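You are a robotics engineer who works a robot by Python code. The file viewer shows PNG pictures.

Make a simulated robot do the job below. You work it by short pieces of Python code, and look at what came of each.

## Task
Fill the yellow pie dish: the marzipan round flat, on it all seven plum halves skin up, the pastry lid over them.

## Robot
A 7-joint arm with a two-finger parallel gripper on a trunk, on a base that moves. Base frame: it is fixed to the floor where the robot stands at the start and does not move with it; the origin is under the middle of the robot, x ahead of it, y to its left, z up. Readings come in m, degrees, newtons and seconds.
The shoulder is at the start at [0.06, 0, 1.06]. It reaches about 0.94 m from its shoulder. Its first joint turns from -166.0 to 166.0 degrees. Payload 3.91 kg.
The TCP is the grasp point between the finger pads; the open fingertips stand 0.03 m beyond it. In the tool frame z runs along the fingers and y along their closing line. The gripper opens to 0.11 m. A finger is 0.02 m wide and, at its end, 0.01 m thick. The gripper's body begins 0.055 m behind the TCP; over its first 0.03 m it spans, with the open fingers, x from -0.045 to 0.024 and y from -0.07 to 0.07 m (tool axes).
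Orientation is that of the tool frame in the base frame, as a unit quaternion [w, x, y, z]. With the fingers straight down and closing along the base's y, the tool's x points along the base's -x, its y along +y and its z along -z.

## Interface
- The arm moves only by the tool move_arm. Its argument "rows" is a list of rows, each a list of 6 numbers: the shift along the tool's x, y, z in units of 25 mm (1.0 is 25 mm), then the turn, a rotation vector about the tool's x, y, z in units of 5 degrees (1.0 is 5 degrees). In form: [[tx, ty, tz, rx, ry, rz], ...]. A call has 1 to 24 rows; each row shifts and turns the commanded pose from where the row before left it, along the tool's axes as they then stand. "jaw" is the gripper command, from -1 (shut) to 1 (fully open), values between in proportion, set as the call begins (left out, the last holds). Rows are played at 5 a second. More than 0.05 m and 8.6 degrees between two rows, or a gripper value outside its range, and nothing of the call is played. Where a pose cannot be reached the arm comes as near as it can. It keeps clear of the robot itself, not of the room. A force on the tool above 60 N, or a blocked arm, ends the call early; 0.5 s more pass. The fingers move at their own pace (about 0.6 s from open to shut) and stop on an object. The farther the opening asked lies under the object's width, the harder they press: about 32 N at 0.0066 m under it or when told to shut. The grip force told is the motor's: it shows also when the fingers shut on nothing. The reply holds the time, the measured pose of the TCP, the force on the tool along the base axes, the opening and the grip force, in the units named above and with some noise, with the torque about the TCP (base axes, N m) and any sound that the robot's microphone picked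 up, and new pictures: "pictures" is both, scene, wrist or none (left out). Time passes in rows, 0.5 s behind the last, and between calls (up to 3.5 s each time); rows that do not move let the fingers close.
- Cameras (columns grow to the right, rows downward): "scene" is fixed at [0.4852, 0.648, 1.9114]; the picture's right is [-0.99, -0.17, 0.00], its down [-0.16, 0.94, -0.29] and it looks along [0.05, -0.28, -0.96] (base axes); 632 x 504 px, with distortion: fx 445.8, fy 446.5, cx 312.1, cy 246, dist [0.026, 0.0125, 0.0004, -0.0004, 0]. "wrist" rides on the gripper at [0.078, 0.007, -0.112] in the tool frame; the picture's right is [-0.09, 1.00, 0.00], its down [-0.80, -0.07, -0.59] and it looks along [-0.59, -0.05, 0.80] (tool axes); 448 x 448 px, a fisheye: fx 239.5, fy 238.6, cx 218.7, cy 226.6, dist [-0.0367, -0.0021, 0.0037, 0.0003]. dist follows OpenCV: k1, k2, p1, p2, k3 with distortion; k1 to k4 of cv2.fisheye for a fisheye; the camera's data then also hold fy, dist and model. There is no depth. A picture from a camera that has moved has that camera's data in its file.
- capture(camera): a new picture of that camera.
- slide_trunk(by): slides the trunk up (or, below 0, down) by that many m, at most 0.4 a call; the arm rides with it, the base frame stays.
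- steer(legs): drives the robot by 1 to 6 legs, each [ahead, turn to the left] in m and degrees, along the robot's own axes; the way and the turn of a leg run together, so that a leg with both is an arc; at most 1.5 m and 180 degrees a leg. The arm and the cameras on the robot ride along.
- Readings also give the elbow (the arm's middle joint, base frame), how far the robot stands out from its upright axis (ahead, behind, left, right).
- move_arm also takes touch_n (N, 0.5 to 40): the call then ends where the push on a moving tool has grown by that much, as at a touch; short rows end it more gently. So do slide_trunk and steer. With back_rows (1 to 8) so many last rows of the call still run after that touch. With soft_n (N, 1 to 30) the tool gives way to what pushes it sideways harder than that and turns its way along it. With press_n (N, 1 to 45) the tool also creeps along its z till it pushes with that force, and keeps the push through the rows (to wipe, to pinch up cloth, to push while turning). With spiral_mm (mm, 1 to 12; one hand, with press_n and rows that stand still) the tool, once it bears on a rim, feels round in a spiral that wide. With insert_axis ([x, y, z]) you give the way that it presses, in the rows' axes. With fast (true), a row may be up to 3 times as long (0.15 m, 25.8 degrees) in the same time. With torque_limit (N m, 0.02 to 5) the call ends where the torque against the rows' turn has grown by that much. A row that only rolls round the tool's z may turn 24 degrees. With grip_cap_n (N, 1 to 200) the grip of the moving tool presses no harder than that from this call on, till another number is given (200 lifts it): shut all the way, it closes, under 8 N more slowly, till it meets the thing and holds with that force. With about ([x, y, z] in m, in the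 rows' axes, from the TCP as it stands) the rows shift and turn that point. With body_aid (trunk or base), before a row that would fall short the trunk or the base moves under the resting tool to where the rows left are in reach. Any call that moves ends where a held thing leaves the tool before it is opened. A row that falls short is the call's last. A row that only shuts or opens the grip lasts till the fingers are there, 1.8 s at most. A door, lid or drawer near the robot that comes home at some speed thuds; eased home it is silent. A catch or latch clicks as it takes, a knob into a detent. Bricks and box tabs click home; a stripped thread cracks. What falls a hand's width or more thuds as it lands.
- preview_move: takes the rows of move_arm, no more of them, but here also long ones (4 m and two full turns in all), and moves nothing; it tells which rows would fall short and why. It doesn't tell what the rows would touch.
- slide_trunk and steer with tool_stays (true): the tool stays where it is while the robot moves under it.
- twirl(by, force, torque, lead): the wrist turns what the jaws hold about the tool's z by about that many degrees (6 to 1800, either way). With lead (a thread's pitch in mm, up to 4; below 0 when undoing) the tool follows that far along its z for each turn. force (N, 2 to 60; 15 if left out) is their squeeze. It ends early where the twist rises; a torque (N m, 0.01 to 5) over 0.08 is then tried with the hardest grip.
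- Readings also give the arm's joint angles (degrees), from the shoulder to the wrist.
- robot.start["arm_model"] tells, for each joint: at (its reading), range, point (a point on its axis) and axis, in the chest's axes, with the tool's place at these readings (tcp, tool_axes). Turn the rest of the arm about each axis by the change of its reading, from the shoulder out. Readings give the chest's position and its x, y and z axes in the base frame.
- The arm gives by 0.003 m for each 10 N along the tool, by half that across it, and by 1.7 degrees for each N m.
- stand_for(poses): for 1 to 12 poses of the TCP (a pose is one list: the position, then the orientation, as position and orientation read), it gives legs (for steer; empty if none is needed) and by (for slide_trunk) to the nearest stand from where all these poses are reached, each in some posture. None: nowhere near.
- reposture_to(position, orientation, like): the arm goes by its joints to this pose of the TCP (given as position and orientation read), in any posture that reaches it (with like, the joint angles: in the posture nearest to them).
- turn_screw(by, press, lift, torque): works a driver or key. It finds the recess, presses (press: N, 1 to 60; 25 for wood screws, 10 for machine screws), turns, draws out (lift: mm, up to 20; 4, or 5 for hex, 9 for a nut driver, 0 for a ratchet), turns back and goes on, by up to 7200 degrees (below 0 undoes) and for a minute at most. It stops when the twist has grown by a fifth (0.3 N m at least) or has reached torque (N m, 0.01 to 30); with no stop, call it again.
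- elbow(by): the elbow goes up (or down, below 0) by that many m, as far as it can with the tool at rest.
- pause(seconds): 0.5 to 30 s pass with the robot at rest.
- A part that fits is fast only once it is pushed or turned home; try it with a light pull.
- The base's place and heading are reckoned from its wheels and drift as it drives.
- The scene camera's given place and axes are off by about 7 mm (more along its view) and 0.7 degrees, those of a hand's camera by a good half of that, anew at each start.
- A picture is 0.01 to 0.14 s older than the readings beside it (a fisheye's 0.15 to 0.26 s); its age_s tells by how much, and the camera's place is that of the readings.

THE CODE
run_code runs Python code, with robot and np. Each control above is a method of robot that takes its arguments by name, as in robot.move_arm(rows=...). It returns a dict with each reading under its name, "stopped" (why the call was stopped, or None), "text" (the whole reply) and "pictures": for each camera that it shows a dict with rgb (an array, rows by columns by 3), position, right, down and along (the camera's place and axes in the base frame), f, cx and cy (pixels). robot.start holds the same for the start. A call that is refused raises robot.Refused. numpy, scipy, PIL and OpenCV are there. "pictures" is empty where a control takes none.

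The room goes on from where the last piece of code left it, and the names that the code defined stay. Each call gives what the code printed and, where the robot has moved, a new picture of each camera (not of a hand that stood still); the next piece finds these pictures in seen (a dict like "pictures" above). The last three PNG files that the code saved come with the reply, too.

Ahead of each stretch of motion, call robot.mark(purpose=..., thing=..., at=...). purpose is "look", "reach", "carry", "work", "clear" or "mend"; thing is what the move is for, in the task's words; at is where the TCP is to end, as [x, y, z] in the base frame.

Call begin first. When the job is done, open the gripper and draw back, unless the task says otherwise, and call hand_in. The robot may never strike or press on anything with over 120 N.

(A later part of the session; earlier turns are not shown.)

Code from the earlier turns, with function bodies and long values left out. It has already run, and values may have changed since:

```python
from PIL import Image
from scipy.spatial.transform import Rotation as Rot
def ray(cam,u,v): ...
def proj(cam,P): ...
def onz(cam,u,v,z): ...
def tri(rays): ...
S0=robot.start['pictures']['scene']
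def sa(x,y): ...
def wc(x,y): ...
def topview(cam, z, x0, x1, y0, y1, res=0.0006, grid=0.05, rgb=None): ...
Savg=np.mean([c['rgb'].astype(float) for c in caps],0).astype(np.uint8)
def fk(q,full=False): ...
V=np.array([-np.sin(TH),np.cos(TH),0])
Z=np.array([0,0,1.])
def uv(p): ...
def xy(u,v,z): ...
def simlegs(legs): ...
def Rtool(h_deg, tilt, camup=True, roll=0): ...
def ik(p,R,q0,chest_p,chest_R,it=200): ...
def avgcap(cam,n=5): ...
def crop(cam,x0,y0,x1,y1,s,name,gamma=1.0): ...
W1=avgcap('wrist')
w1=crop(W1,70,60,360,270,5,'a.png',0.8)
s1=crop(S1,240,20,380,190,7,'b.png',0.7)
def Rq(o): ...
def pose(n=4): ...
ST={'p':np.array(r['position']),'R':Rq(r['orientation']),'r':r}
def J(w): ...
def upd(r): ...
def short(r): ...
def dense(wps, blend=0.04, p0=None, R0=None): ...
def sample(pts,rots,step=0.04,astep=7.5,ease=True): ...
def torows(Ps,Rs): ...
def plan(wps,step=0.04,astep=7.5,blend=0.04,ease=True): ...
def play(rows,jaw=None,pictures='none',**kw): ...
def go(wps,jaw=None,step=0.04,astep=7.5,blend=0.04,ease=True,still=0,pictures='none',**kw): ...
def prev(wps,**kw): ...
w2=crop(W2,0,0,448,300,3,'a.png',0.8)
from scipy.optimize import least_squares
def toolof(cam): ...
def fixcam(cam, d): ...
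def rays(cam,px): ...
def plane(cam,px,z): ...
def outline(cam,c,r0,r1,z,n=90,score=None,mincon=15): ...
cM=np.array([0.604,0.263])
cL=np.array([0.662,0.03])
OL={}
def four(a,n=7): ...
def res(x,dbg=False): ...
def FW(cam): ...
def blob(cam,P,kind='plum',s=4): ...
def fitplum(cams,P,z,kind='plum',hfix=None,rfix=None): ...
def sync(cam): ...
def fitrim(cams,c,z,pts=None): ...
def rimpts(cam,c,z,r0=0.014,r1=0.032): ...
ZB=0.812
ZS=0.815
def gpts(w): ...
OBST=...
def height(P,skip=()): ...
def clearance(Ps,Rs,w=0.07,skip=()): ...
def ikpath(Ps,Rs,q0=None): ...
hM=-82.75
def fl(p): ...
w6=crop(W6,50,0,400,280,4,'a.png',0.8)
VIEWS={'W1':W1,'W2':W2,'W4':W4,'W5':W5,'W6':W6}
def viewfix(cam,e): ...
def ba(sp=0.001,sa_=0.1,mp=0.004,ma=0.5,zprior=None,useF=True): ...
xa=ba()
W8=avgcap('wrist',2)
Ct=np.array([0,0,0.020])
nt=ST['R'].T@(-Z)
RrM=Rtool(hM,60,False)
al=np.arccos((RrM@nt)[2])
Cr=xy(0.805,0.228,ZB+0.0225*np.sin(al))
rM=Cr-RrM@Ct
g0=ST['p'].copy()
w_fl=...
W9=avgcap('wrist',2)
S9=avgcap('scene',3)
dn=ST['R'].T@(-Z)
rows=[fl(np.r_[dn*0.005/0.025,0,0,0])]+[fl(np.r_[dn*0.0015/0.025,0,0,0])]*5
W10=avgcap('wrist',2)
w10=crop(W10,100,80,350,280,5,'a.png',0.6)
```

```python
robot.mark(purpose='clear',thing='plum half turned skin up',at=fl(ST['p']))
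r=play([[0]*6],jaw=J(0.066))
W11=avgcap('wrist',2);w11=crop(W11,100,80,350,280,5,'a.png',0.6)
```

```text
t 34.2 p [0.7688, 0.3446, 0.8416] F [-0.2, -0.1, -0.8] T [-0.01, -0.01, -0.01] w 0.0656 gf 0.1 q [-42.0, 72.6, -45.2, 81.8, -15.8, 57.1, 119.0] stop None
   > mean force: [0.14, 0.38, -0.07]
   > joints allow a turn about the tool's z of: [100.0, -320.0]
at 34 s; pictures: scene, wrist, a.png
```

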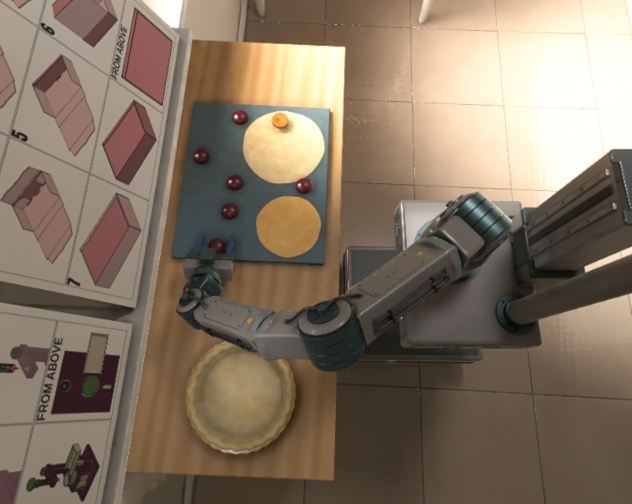

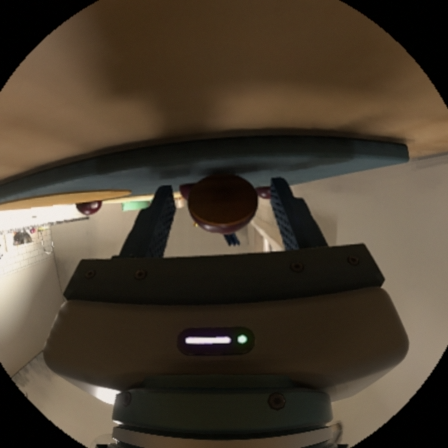

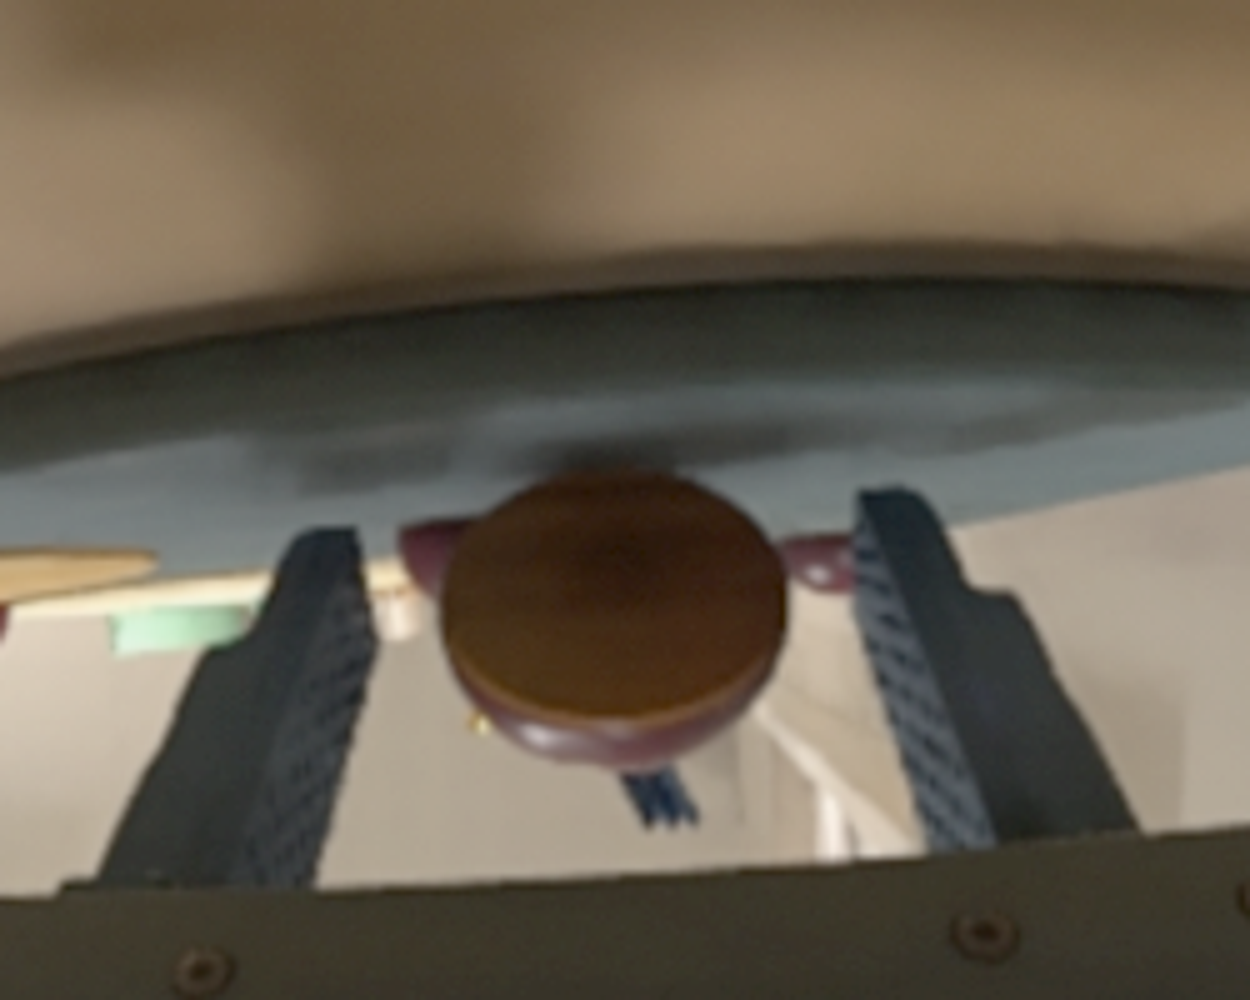

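```python
OBST['oM']=tuple(xy(0.803,0.238,0)[:2])
camsA={n:viewfix(fixcam(VIEWS[n],xa[:6]),xa[7+6*i:13+6*i]) for i,n in enumerate(VIEWS)}
def shape(sn,c):
    P=np.vstack([plane(camsA[n],OL[n,sn],0.8132) for n in VIEWS if (n,sn) in OL and len(OL[n,sn])])
    for _ in range(3):
        a=np.arctan2(P[:,1]-c[1],P[:,0]-c[0]);rr=np.hypot(P[:,0]-c[0],P[:,1]-c[1]);co=np.linalg.lstsq(four(a),rr,rcond=None)[0];c=c+co[1:3]
    return c,co
cM,coM=shape('M',cM);cL,coL=shape('L',cL)
an=np.radians(np.arange(7.25,360,30));print(cM,uv(cM),(four(an)@coM));print(cL,uv(cL),(four(an)@coL))
rMl=(four(np.radians([97.25]))@coM)[0]
Rd=Rtool(7.25,0,False)
pinM=np.r_[cM,0]+(rMl-0.044)*V+(ZS+0.03)*Z
a=ST['p']
w=[(a+0.05*Z+0.012*V,Rtool(hM,56,False)),((a+pinM)/2+0.09*Z,Rtool(hM,25,False,-45)),(pinM+0.035*Z,Rd)]
Ps,Rs=sample(*dense(w));print(len(Ps),clearance(Ps[1:],Rs[1:],0.066));ikpath(Ps,Rs)
robot.mark(purpose='reach',thing='marzipan round',at=fl(pinM))
r=go(w,still=1)
W12=avgcap('wrist',2);Image.fromarray(topview(FW(W12),0.8132,0.47,0.85,0.05,0.45,0.0004)).save('a.png');print(toolof(W12)[0],pinM)
```

```text
[0.6014 0.2558] [0.6289 0.1779] [0.085  0.0841 0.0833 0.0864 0.0848 0.084  0.0838 0.0848 0.0862 0.0832 0.0845 0.0851]
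[0.6582 0.0294] [ 0.6566 -0.0538] [0.1102 0.111  0.1124 0.1129 0.1122 0.1088 0.1131 0.1129 0.1105 0.1118 0.1116 0.1134]
18 {'tip': (0.0209, 0), 'body': (0.0714, 0), 'cam': (0.0421, 0)}
ik err 0.0 min [-43.  26. -45.  81. -19.  26.   1.] max [ 11.  73.   6. 127.  -6.  58. 119.] end [ 11.  27.   6. 127.  -6.  26.   1.]
t 38.2 p [0.5937, 0.2974, 0.8806] F [0.1, -0.1, -0.5] T [-0.01, 0.02, 0.0] w 0.0656 gf 0.0 q [10.3, 26.2, 4.8, 128.0, -4.9, 25.9, 0.9] stop None
   > joints allow a turn about the tool's z of: [240.0, -230.0]
[0.5939 0.2993 0.8804] [0.5961 0.2979 0.845 ]
at 38 s; pictures: scene, wrist, a.png
```

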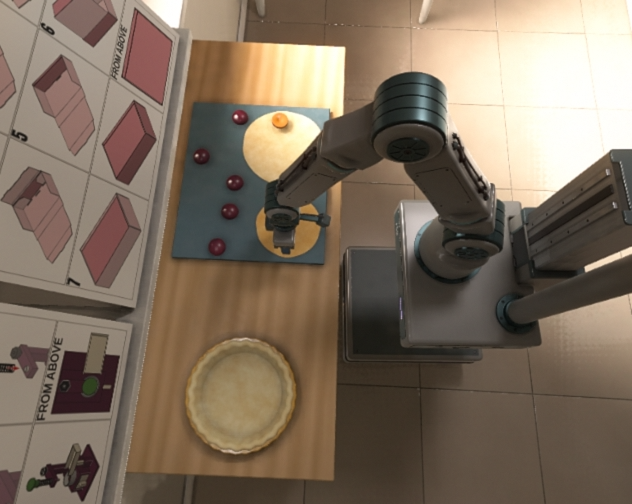

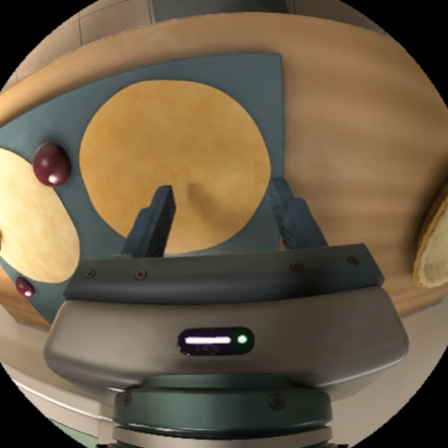

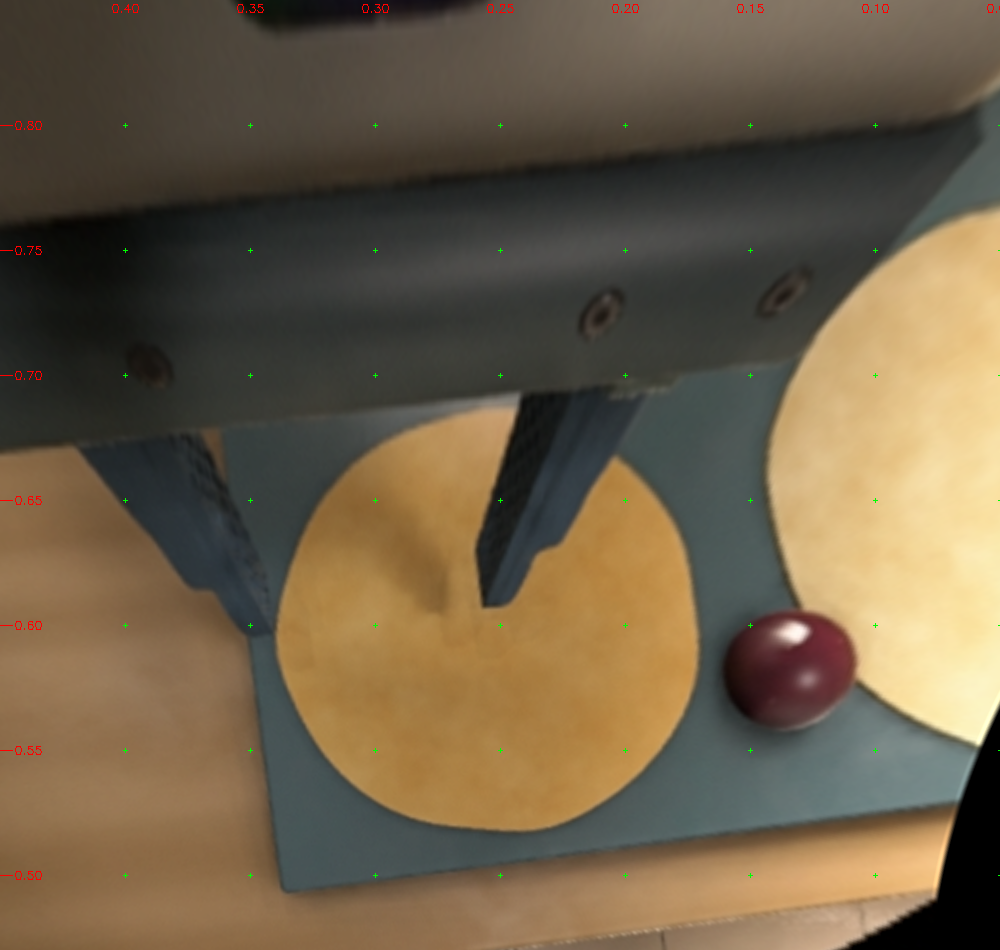

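```python
SA=dict(S0);SA['rgb']=Savg
S12=avgcap('scene',4)
pxM=outline(S9,[0.618,0.27],0.07,0.10,0.79); pxL=outline(S9,[0.675,0.04],0.095,0.128,0.79)
P=plane(S9,pxL,0.79);pxL=pxL[(np.hypot(P[:,0]-0.597,P[:,1]-0.148)>0.04)&(np.hypot(P[:,0]-0.70,P[:,1]+0.04)>0.045)]
print(len(pxM),len(pxL))
F12=FW(W12)
cFL=onz(camsA['W2'],*w2(1094,60),0.811);cFR=onz(camsA['W1'],*w1(52,185),0.811);cBR=onz(camsA['W6'],*w6(135,372),0.811);print(cFL,cFR,cBR)
PTS=[(cFL,sa(984,1069)),(cFR,sa(1018,143)),(np.array([0.8725,0.1004,0.815]),sa(249,428)),(np.array([0.7664,0.1605,0.815]),sa(449,586)),(np.array([0.7936,-0.0364,0.816]),sa(481,193)),(np.array([0.5826,0.138,0.816]),sa(862,604))]
p1_,R1_=toolof(W1)
PTS+=[(p1_+R1_@[0.01,0.061,0.03],s1(395,1007)),(p1_+R1_@[-0.01,0.061,0.03],s1(333,1007))]
def fs(x,dbg=False):
    c=viewfix(S0,x);o=[]
    for px,cc,co in((pxM,cM,coM),(pxL,cL,coL)):
        P=plane(c,px,0.8132);a=np.arctan2(P[:,1]-cc[1],P[:,0]-cc[0]);e=np.hypot(P[:,0]-cc[0],P[:,1]-cc[1])-four(a)@co;o.append((e-0.5*e.mean())/0.0025)
        if dbg:print(e.mean(),e.std())
    for i,(P,q) in enumerate(PTS):
        e=proj(c,P)[0]-q;o.append(e/(0.6 if i<6 else 1.2))
        if dbg:print(e)
    return np.concatenate(o+[x[:3]/0.012,x[3:]/np.radians([0.6,0.6,1.2])])
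s=least_squares(fs,np.zeros(6),x_scale=0.001,loss='soft_l1');fs(s.x,True);DS=s.x;print(DS[:3],np.degrees(DS[3:]))
def FS(c): return viewfix(c,DS)
Image.fromarray(np.hstack([topview(FS(SA),0.835,0.48,0.80,0.52,0.84,0.0005),topview(camsA['W1'],0.835,0.48,0.80,0.52,0.84,0.0005)])).save('a.png')
Image.fromarray(np.hstack([topview(FS(SA),0.81,0.48,0.80,0.52,0.84,0.0005),topview(F12,0.835,0.48,0.80,0.52,0.84,0.0005)])).save('b.png')
```

```text
90 72
[0.4937 0.3405 0.811 ] [ 0.5515 -0.1087  0.811 ] [ 0.9267 -0.0516  0.811 ]
-9.952875340292303e-05 0.00038332193740108714
0.0005466838107280286 0.0005445301686642174
[0.0432 0.405 ]
[-0.3325  0.2896]
[-0.3444 -0.2377]
[-0.2593 -0.3952]
[ 0.0025 -0.1567]
[-0.1584 -0.2351]
[-0.1135 -0.7886]
[-0.6679 -0.882 ]
[ 0.0005 -0.0195  0.0038] [ 0.0205  0.5826 -0.14  ]
at 38 s; pictures: a.png, b.png
```

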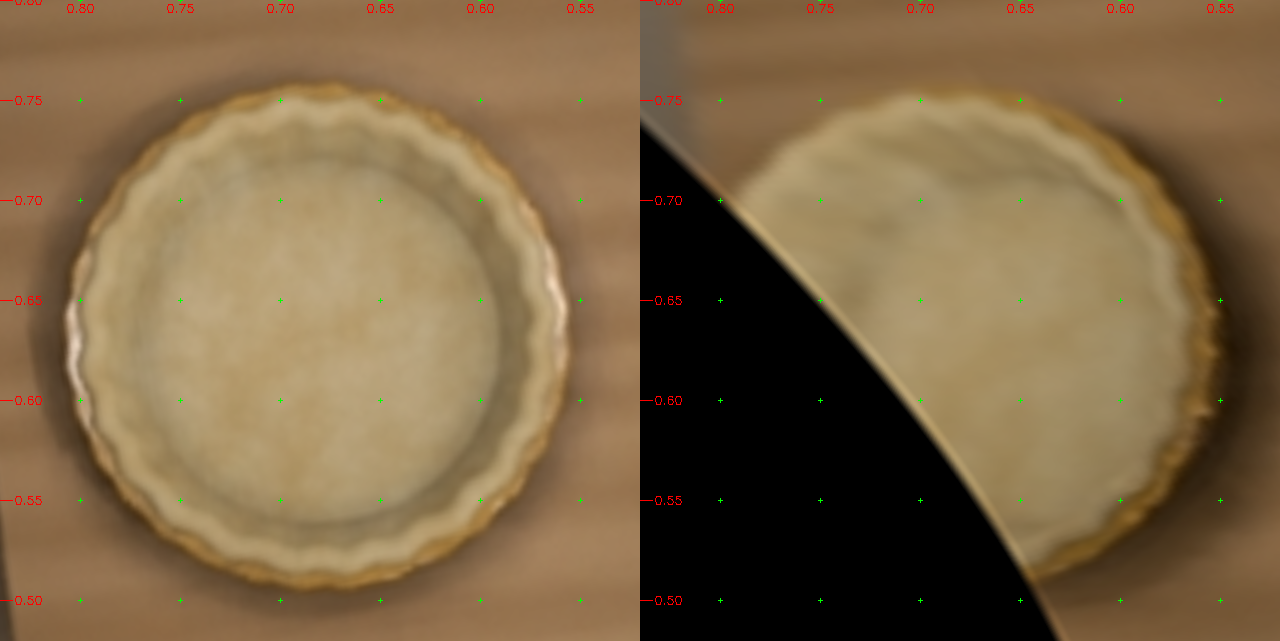

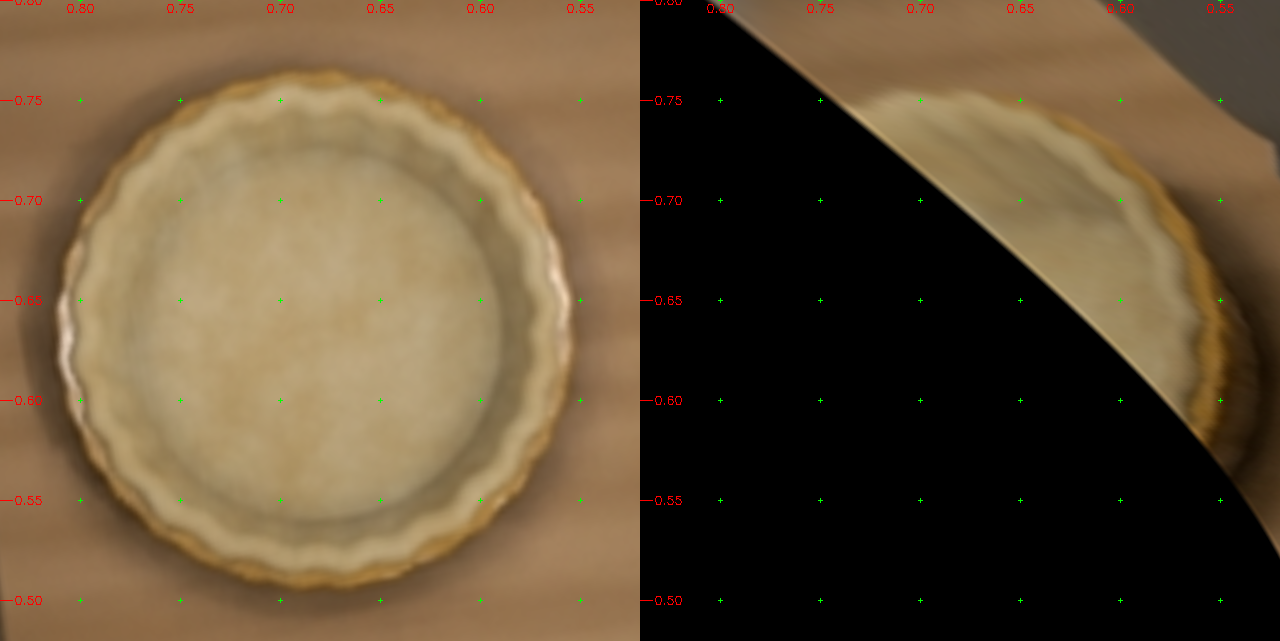

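```python
DISH=np.array([0.632,0.681]);RIMZ=0.837
sync(W12)
pinM=np.r_[0.602,0.255,0]+(0.0855-0.043)*V+(ZS+0.03)*Z
r=go([(pinM+0.002*Z,Rd)],jaw=J(0.058),step=0.015,grip_cap_n=12)
robot.mark(purpose='work',thing='marzipan round, pinch up a fold',at=fl(pinM))
r=play([[0]*6]*4,press_n=7)
W13=avgcap('wrist',2);w13=crop(W13,60,60,360,280,4,'a.png',0.8);print(toolof(W13)[0])
```

```text
t 39.8 p [0.5982, 0.2974, 0.8471] F [0.4, 0.6, -0.1] T [0.02, -0.01, 0.02] w 0.0597 gf 0.0 q [9.8, 31.3, 4.0, 127.4, -5.8, 21.5, 1.0] stop None
   > joints allow a turn about the tool's z of: [240.0, -230.0]
t 40.7 p [0.5977, 0.2978, 0.846] F [-0.7, 0.1, 6.5] T [0.03, 0.01, -0.03] w 0.058 gf 2.1 q [9.7, 31.6, 3.9, 127.4, -5.8, 21.1, 1.1] stop None
   > mean force: [-0.27, -0.01, 3.99]
   > joints allow a turn about the tool's z of: [240.0, -230.0]
[0.5981 0.2994 0.8446]
at 41 s; pictures: scene, wrist, a.png
```

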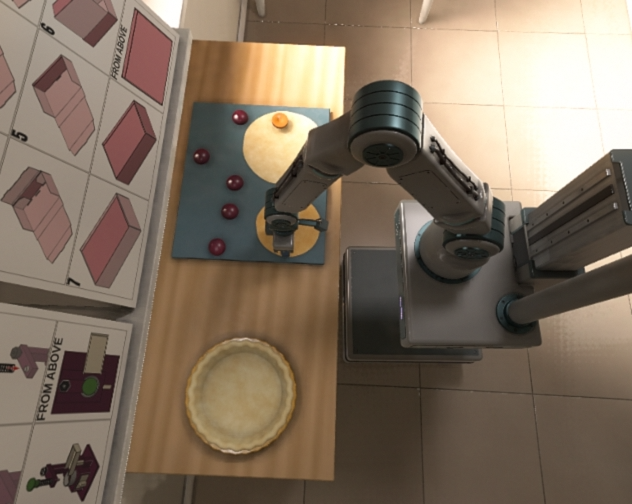

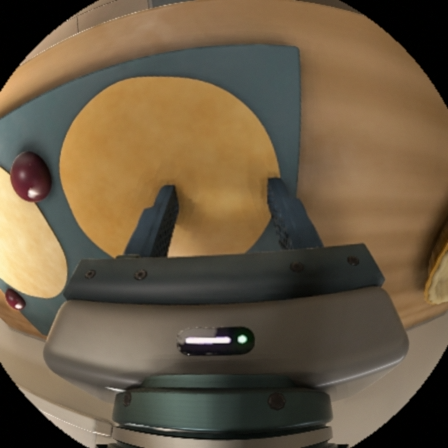

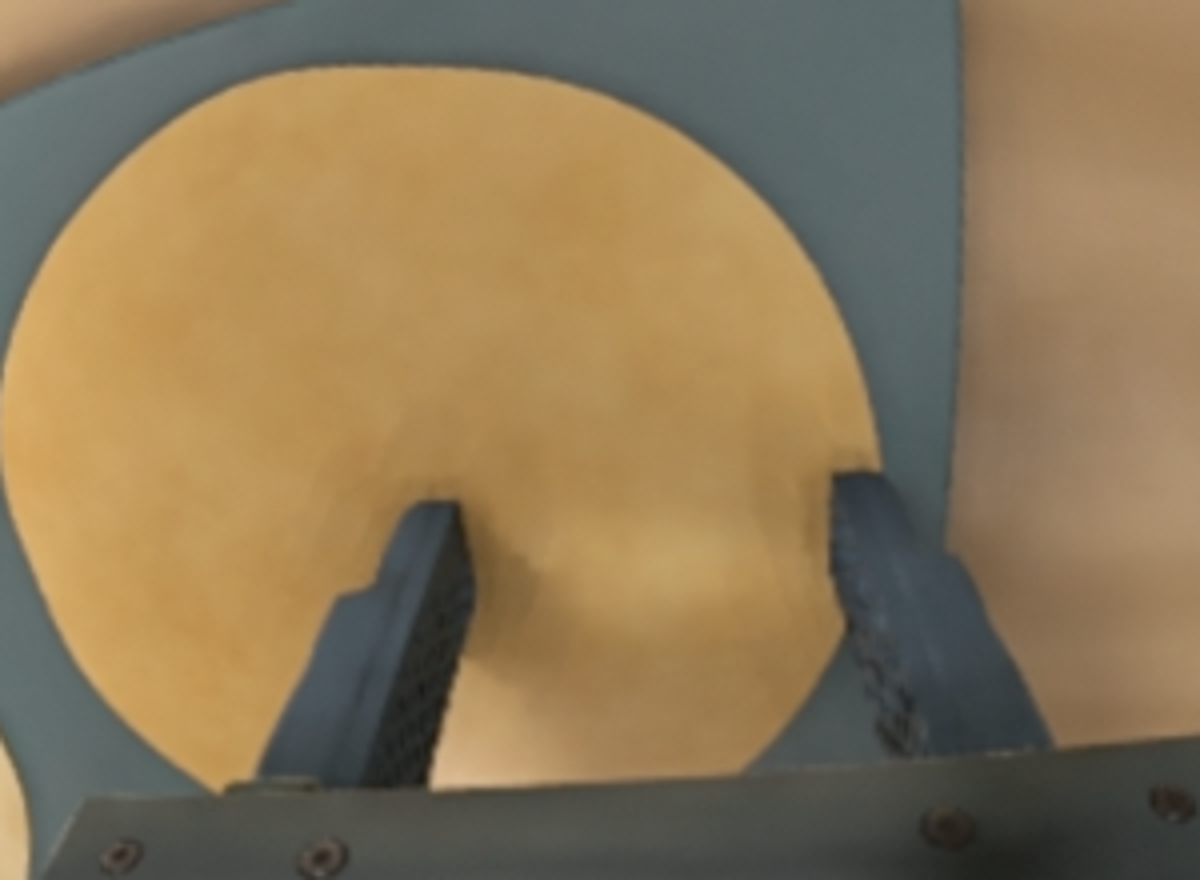

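```python
r=play([[0]*6]*7,jaw=-1,press_n=6,grip_cap_n=12)
W14=avgcap('wrist',2);w14=crop(W14,60,60,360,280,4,'a.png',0.8);print(toolof(W14)[0])
S14=avgcap('scene',3);s14=crop(S14,230,170,350,290,8,'b.png',0.8)
```

```text
t 46.9 p [0.5978, 0.298, 0.846] F [0.0, 0.8, 5.9] T [0.0, 0.03, 0.0] w 0.0 gf 24.9 q [9.7, 31.7, 3.9, 127.3, -5.8, 21.3, 1.0] stop None
   > mean force: [0.33, 0.44, 5.9]
   > joints allow a turn about the tool's z of: [240.0, -230.0]
[0.5982 0.2995 0.8447]
at 47 s; pictures: scene, wrist, a.png, b.png
```

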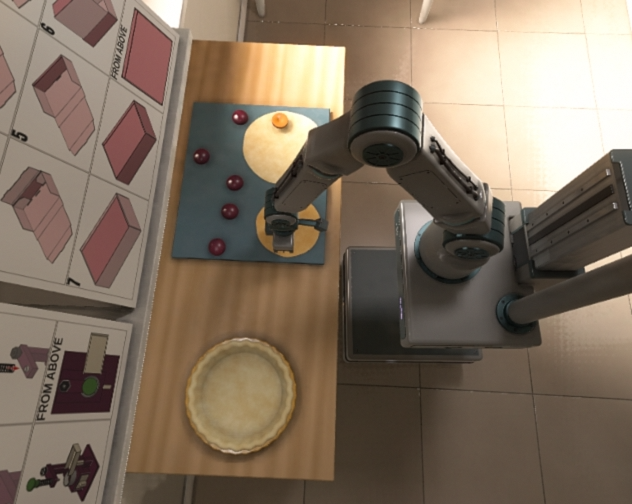

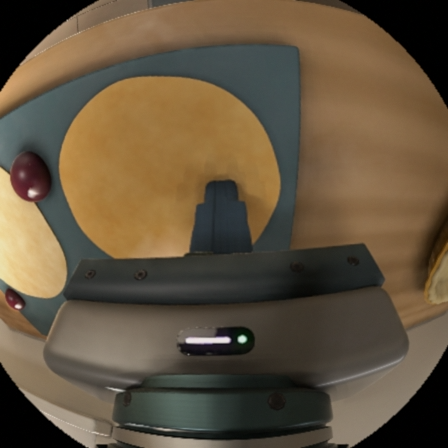

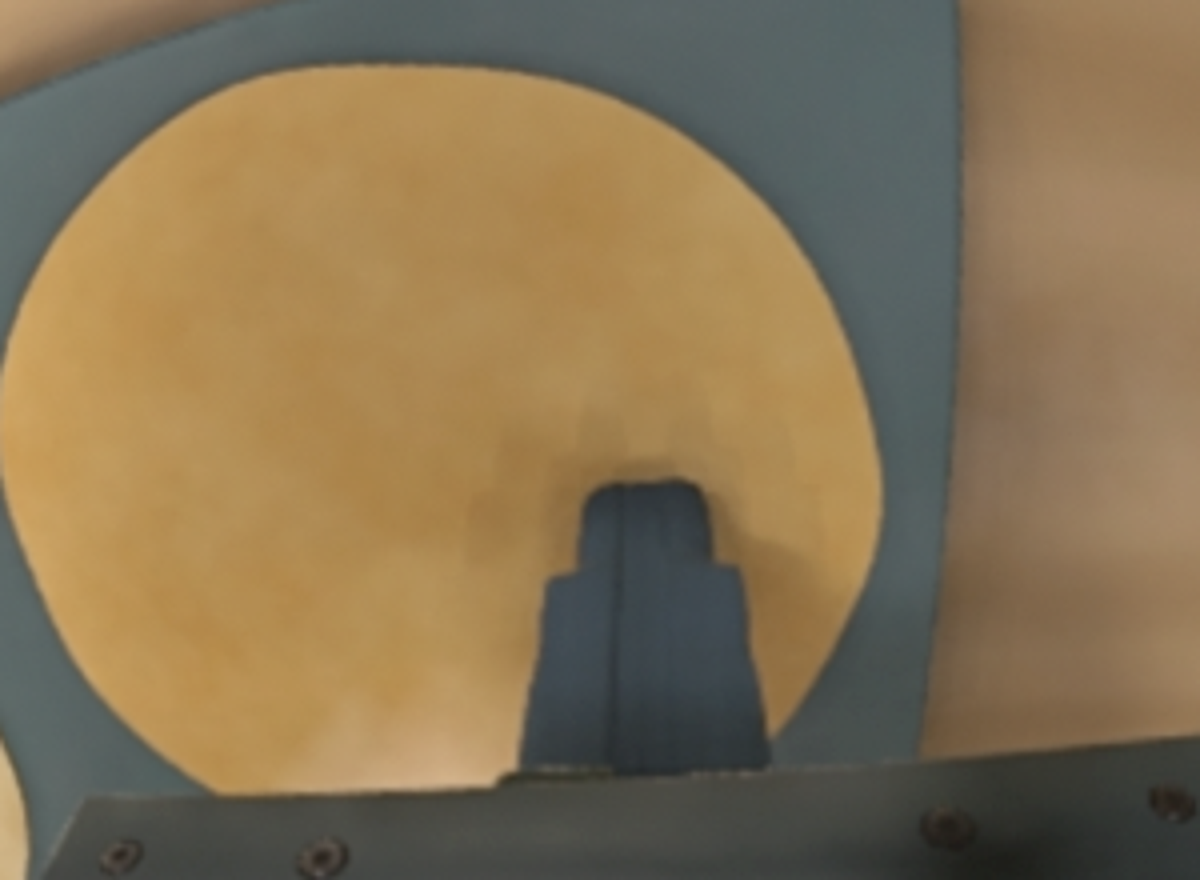

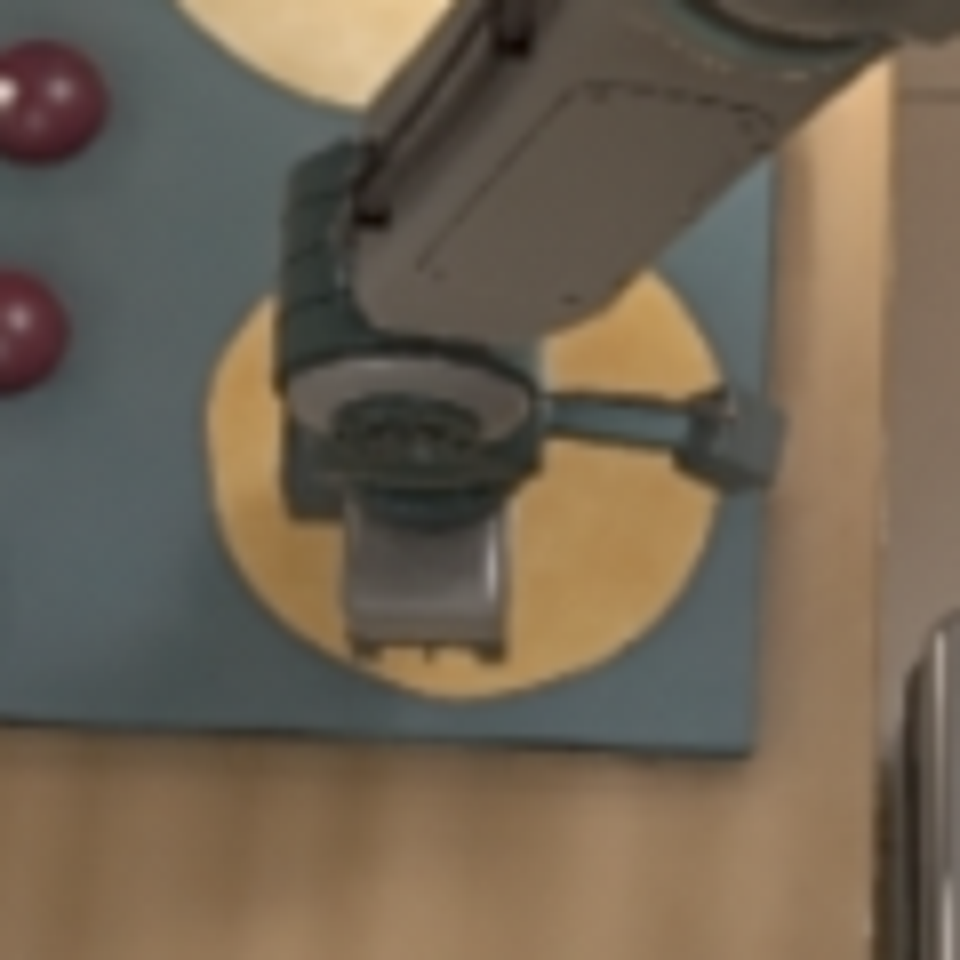

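```python
robot.mark(purpose='work',thing='marzipan round, slide its edge over the side of the board',at=fl(ST['p']+0.033*V))
r=play([[0,0.12,0,0,0,0]]+[[0,0.216,0,0,0,0]]*5+[[0,0.12,0,0,0,0]]+[[0]*6],press_n=4)
W15=avgcap('wrist',2);w15=crop(W15,60,60,360,280,4,'a.png',0.8);print(toolof(W15)[0])
Image.fromarray(topview(FW(W15),0.8132,0.47,0.75,0.12,0.45,0.0004)).save('b.png')
```

```text
t 48.9 p [0.5928, 0.3297, 0.8458] F [0.2, -3.5, 5.7] T [-0.09, 0.03, 0.0] w 0.0 gf 24.6 q [4.4, 31.5, 3.3, 127.6, -5.3, 21.1, 5.4] stop None
   > joints allow a turn about the tool's z of: [230.0, -230.0]
[0.5934 0.3296 0.8467]
at 49 s; pictures: scene, wrist, a.png, b.png
```

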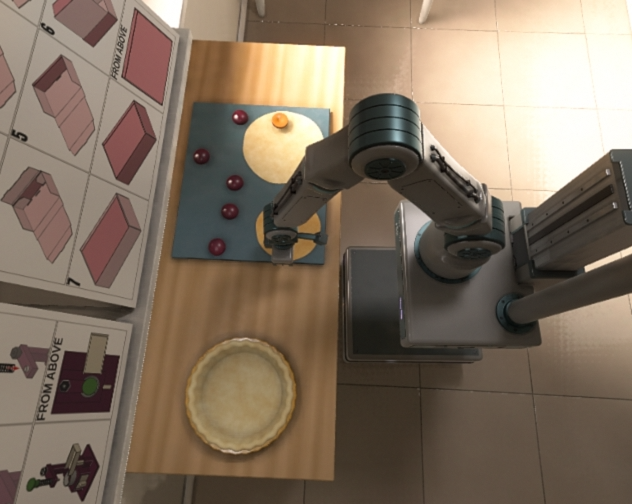

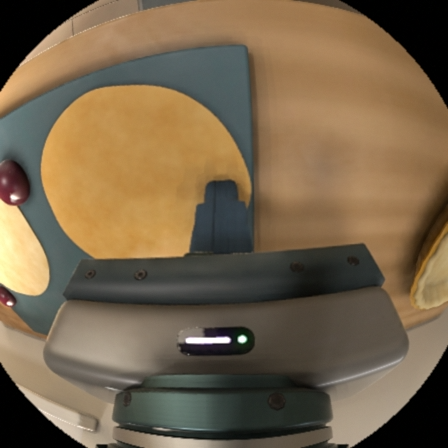

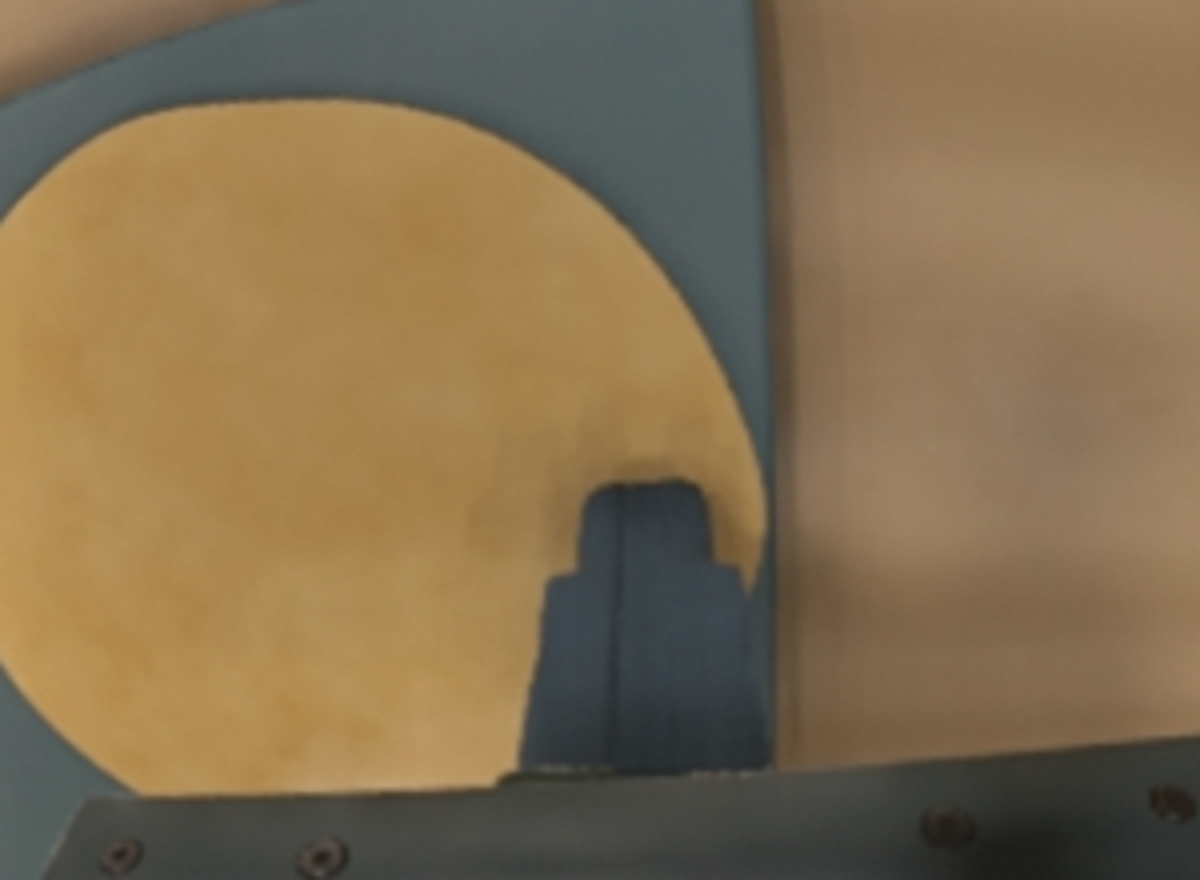

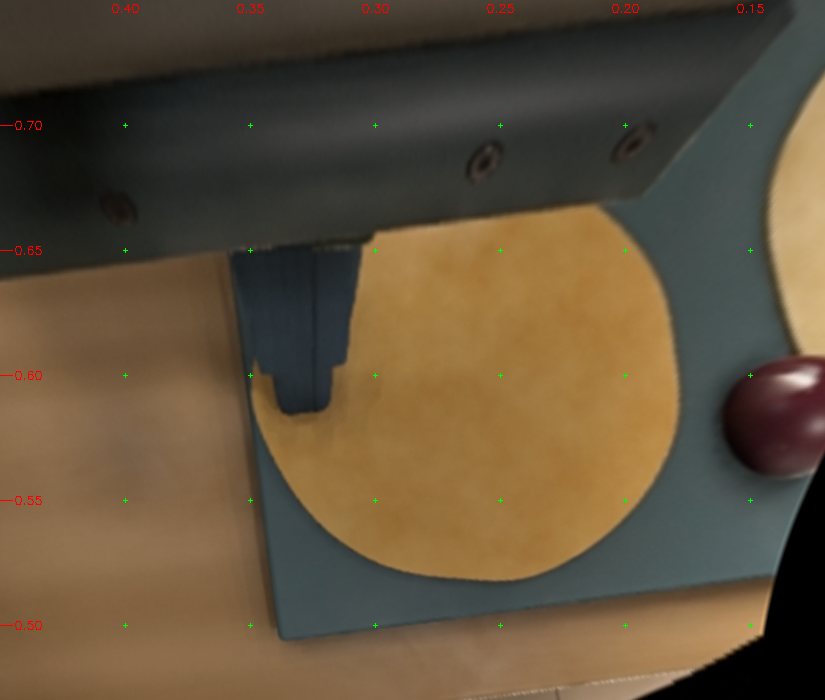

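```python
F15=FW(W15)
def refit(cam,c,co,z,bad=None,span=0.012):
    r0=co[0];px=outline(cam,c,r0-span,r0+span,z,mincon=12)
    if bad is not None: px=px[~bad(px)]
    P=plane(cam,px,z)
    def f(x):
        a=np.arctan2(P[:,1]-x[1],P[:,0]-x[0]);return np.r_[(np.hypot(P[:,0]-x[0],P[:,1]-x[1])-four(a-x[2])@co)/0.001,x[2]/0.2]
    s=least_squares(f,[c[0],c[1],0],x_scale=[.001,.001,.02],loss='cauchy');return s.x,len(P),np.median(abs(s.fun))
x,n,e=refit(F15,[0.601,0.2635],coM,0.8132,bad=lambda p:(p[:,1]>245)|((p[:,0]>185)&(p[:,1]>176)));print(x,n,e)
cM2=x[:2]
def tiltx(R,deg): return R@Rot.from_euler('x',deg,degrees=True).as_matrix()
Rp=tiltx(Rd,5)
print('tool y',Rp[:,1],'tool z',Rp[:,2])
if Rp[2,1]<0: Rp=tiltx(Rd,-5)
wP=0.08
edge=np.r_[cM2,0]-(0.0845+0.006)*V+(ZB+0.0025)*Z
pP=edge-Rp@np.array([0,-wP/2,0.03]);print(pP,Rp[:,1])
a=ST['p']
robot.mark(purpose='mend',thing='marzipan round, finger behind its edge',at=fl(pP))
r=go([(a+0.018*Z,Rd)],step=0.015)
r=go([(pP+0.03*Z,Rp),(pP,Rp)],jaw=J(wP),step=0.025,blend=0.012)
W16=avgcap('wrist',2);w16=crop(W16,60,60,360,280,4,'a.png',0.8);print(toolof(W16)[0])
```

```text
[ 0.6011  0.2627 -0.0027] 51 0.14490456684093656
tool y [-0.1257  0.9882 -0.0872] tool z [ 0.011  -0.0865 -0.9962]
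[0.6079 0.2099 0.8479] [-0.1257  0.9882  0.0872]
t 49.8 p [0.5922, 0.3311, 0.8517] F [0.4, -0.3, -1.0] T [-0.03, -0.01, 0.0] w 0.0 gf 24.7 q [4.4, 30.6, 3.5, 127.6, -5.1, 22.2, 5.1] stop stopped in row 2: the held thing left the tool; the commanded pose is now the measured one
   > joints allow a turn about the tool's z of: [230.0, -230.0]
   > stopped in row 2: the held thing left the tool; the commanded pose is now the measured one
t 51.5 p [0.6081, 0.2081, 0.8479] F [0.1, 1.4, 1.2] T [0.01, -0.01, 0.0] w 0.0796 gf 0.0 q [29.7, 33.5, 9.8, 123.1, -1.5, 25.8, -17.5] stop None
   > joints allow a turn about the tool's z of: [250.0, -210.0]
[0.609  0.2095 0.8465]
at 52 s; pictures: scene, wrist, a.png
```

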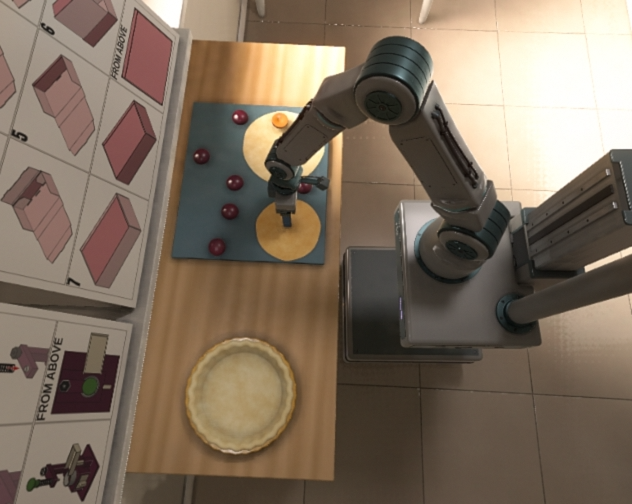

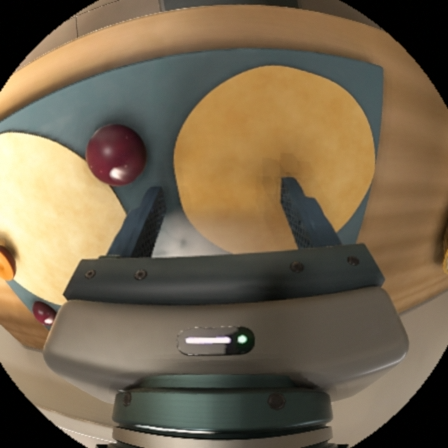

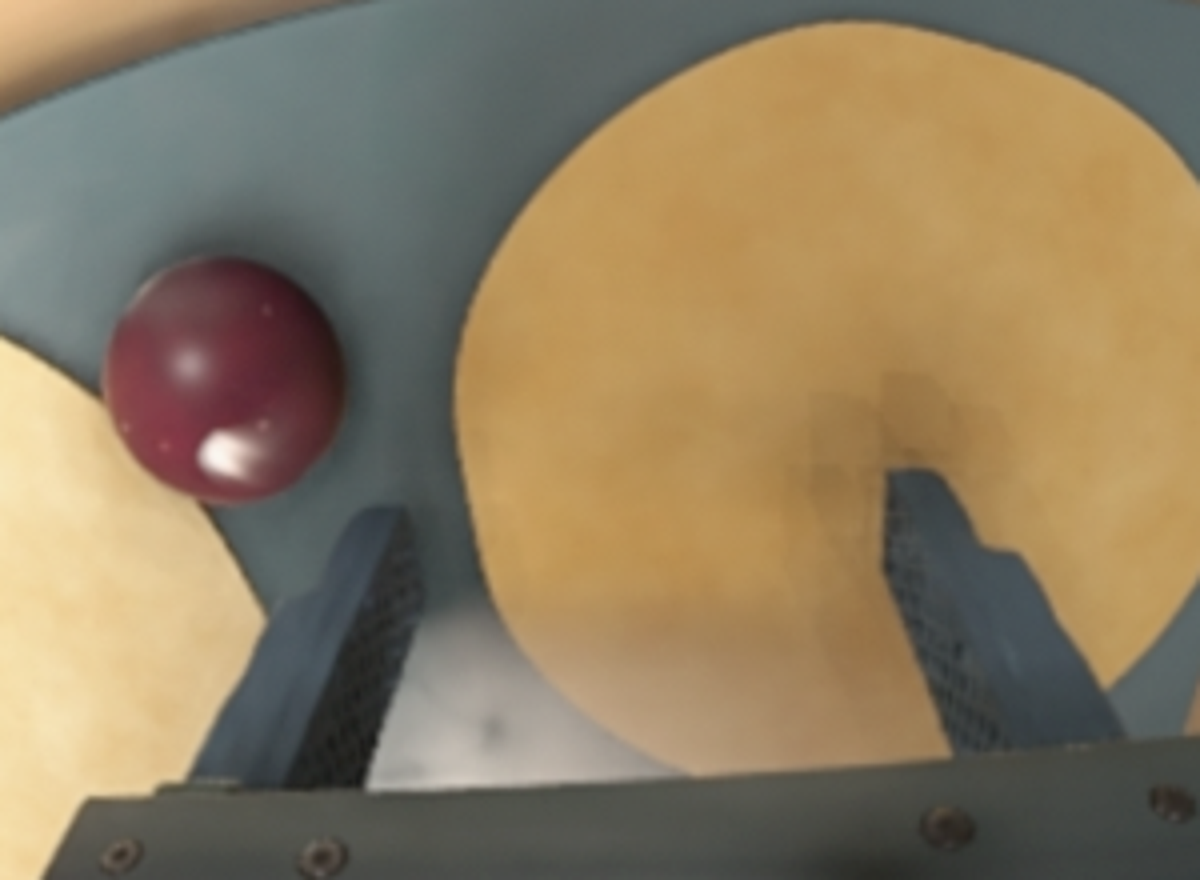

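```python
robot.mark(purpose='work',thing='marzipan round, push its edge out over the side of the board',at=fl(ST['p']+0.036*V))
d=Rp.T@V/0.025
rows=[[0]*6]*3+[fl(np.r_[d*s_,0,0,0]) for s_ in(0.003,0.005,0.005,0.005,0.005,0.005,0.005,0.003)]+[[0]*6]
r=play(rows,press_n=2)
W17=avgcap('wrist',2);w17=crop(W17,100,40,400,280,4,'a.png',0.8);print(toolof(W17)[0])
Image.fromarray(topview(FW(W17),0.8132,0.47,0.75,0.12,0.45,0.0004)).save('b.png')
```

```text
t 54.2 p [0.6038, 0.2449, 0.8475] F [-0.2, -1.1, 1.0] T [-0.08, -0.02, 0.0] w 0.0802 gf 0.8 q [24.6, 32.6, 9.6, 125.2, -0.9, 24.1, -13.1] stop None
   > joints allow a turn about the tool's z of: [250.0, -220.0]
[0.6043 0.2456 0.8475]
at 54 s; pictures: scene, wrist, a.png, b.png
```

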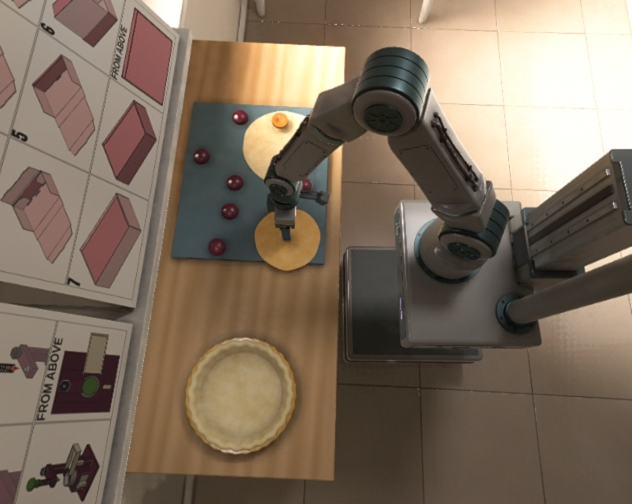

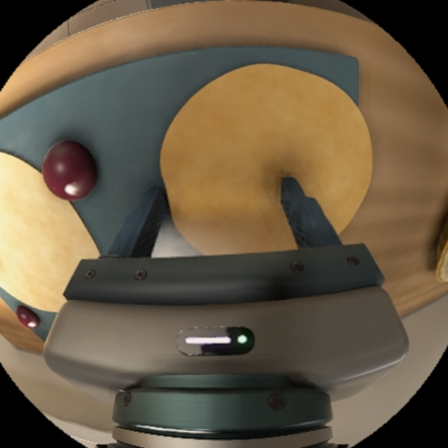

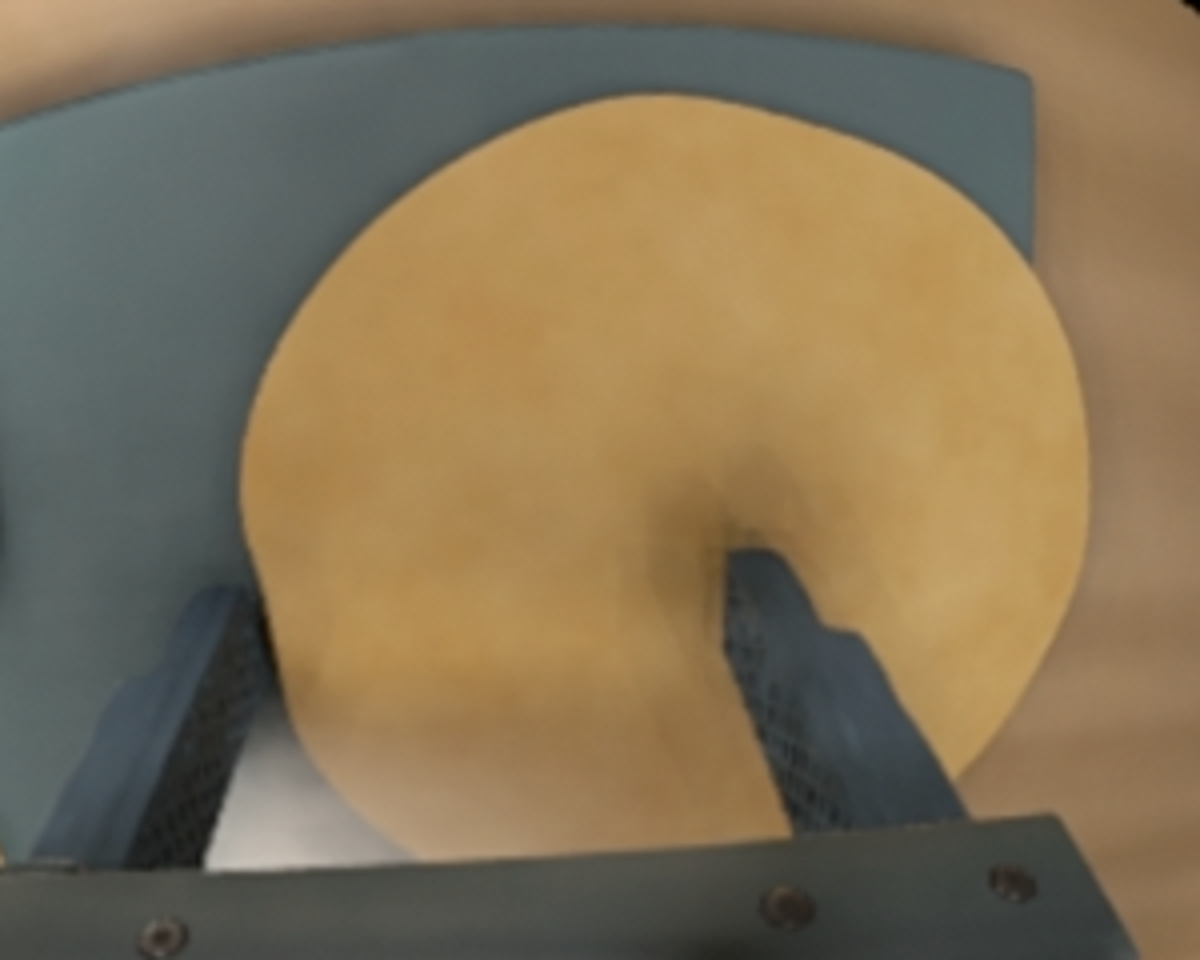

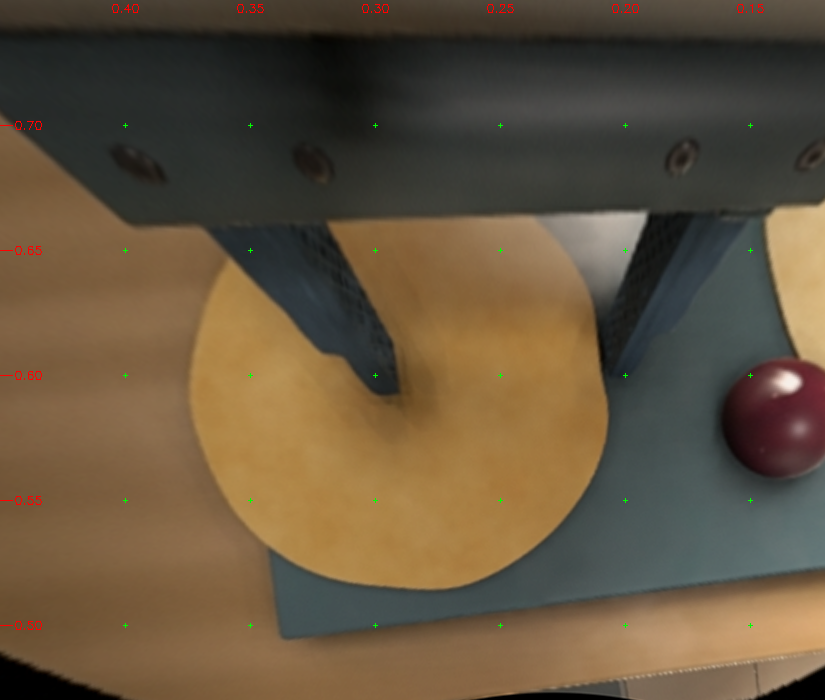

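```python
p,R=toolof(W1);c=FW(W1)
for nm,q in{'rail L front':(80,258),'rail R front':(364,244),'rail L back':(65,296),'rail R back':(383,282),'grey L':(44,358),'grey R':(408,345),'greyL f':(66,302),'greyR f':(382,288)}.items():
    o,d=ray(c,*q);o=R.T@(o-p);d=R.T@d
    print(nm,[ (o+d*(x-o[0])/d[0]).round(4) for x in(0.024,0.028)])
# board side in W10: left edge plane v=vb
vb=np.mean([uv(cFL)[1],uv(onz(F15,*w15(757,3),0.811))[1],uv(onz(F15,*w15(772,700),0.811))[1]]);print('vb',vb,uv(cFL))
F10=FW(W10)
for q in[(250,322),(250,432),(900,280),(900,385)]:
    o,d=ray(F10,*w10(*q));print(q,o+d*(vb-o@V)/(d@V))
F17=FW(W17)
x,n,e=refit(F17,[0.598,0.29],coM,0.8132,bad=lambda p:(p[:,1]>240)|((p[:,0]<180)&(p[:,1]>170))|(p[:,0]>355));print(x,uv(x),n,e)
cM3=x[:2]
S17=avgcap('scene',4);Image.fromarray(topview(FS(S17),0.8132,0.47,0.75,0.12,0.45,0.0004)).save('b.png')
```

```text
rail L front [array([ 0.024 , -0.0554, -0.0541]), array([ 0.028 , -0.051 , -0.0584])]
rail R front [array([ 0.024 ,  0.053 , -0.0561]), array([ 0.028 ,  0.0494, -0.0602])]
rail L back [array([ 0.024 , -0.0533, -0.0734]), array([ 0.028 , -0.0491, -0.0763])]
rail R back [array([ 0.024 ,  0.0517, -0.0746]), array([ 0.028 ,  0.0482, -0.0774])]
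grey L [array([ 0.024 , -0.0518, -0.0981]), array([ 0.028 , -0.0477, -0.0991])]
grey R [array([ 0.024 ,  0.0503, -0.0982]), array([ 0.028 ,  0.0469, -0.0993])]
greyL f [array([ 0.024 , -0.0516, -0.0759]), array([ 0.028 , -0.0475, -0.0786])]
greyR f [array([ 0.024 ,  0.0501, -0.0768]), array([ 0.028 ,  0.0467, -0.0795])]
vb 0.27446188476346584 [0.5327 0.2755]
(250, 322) [0.7343 0.3701 0.8029]
(250, 432) [0.7338 0.37   0.8137]
(900, 280) [0.7945 0.3777 0.8041]
(900, 385) [0.7933 0.3776 0.8143]
[ 0.5977  0.2901 -0.0334] [0.6295 0.2123] 35 0.35509491433840384
at 54 s; pictures: b.png
```

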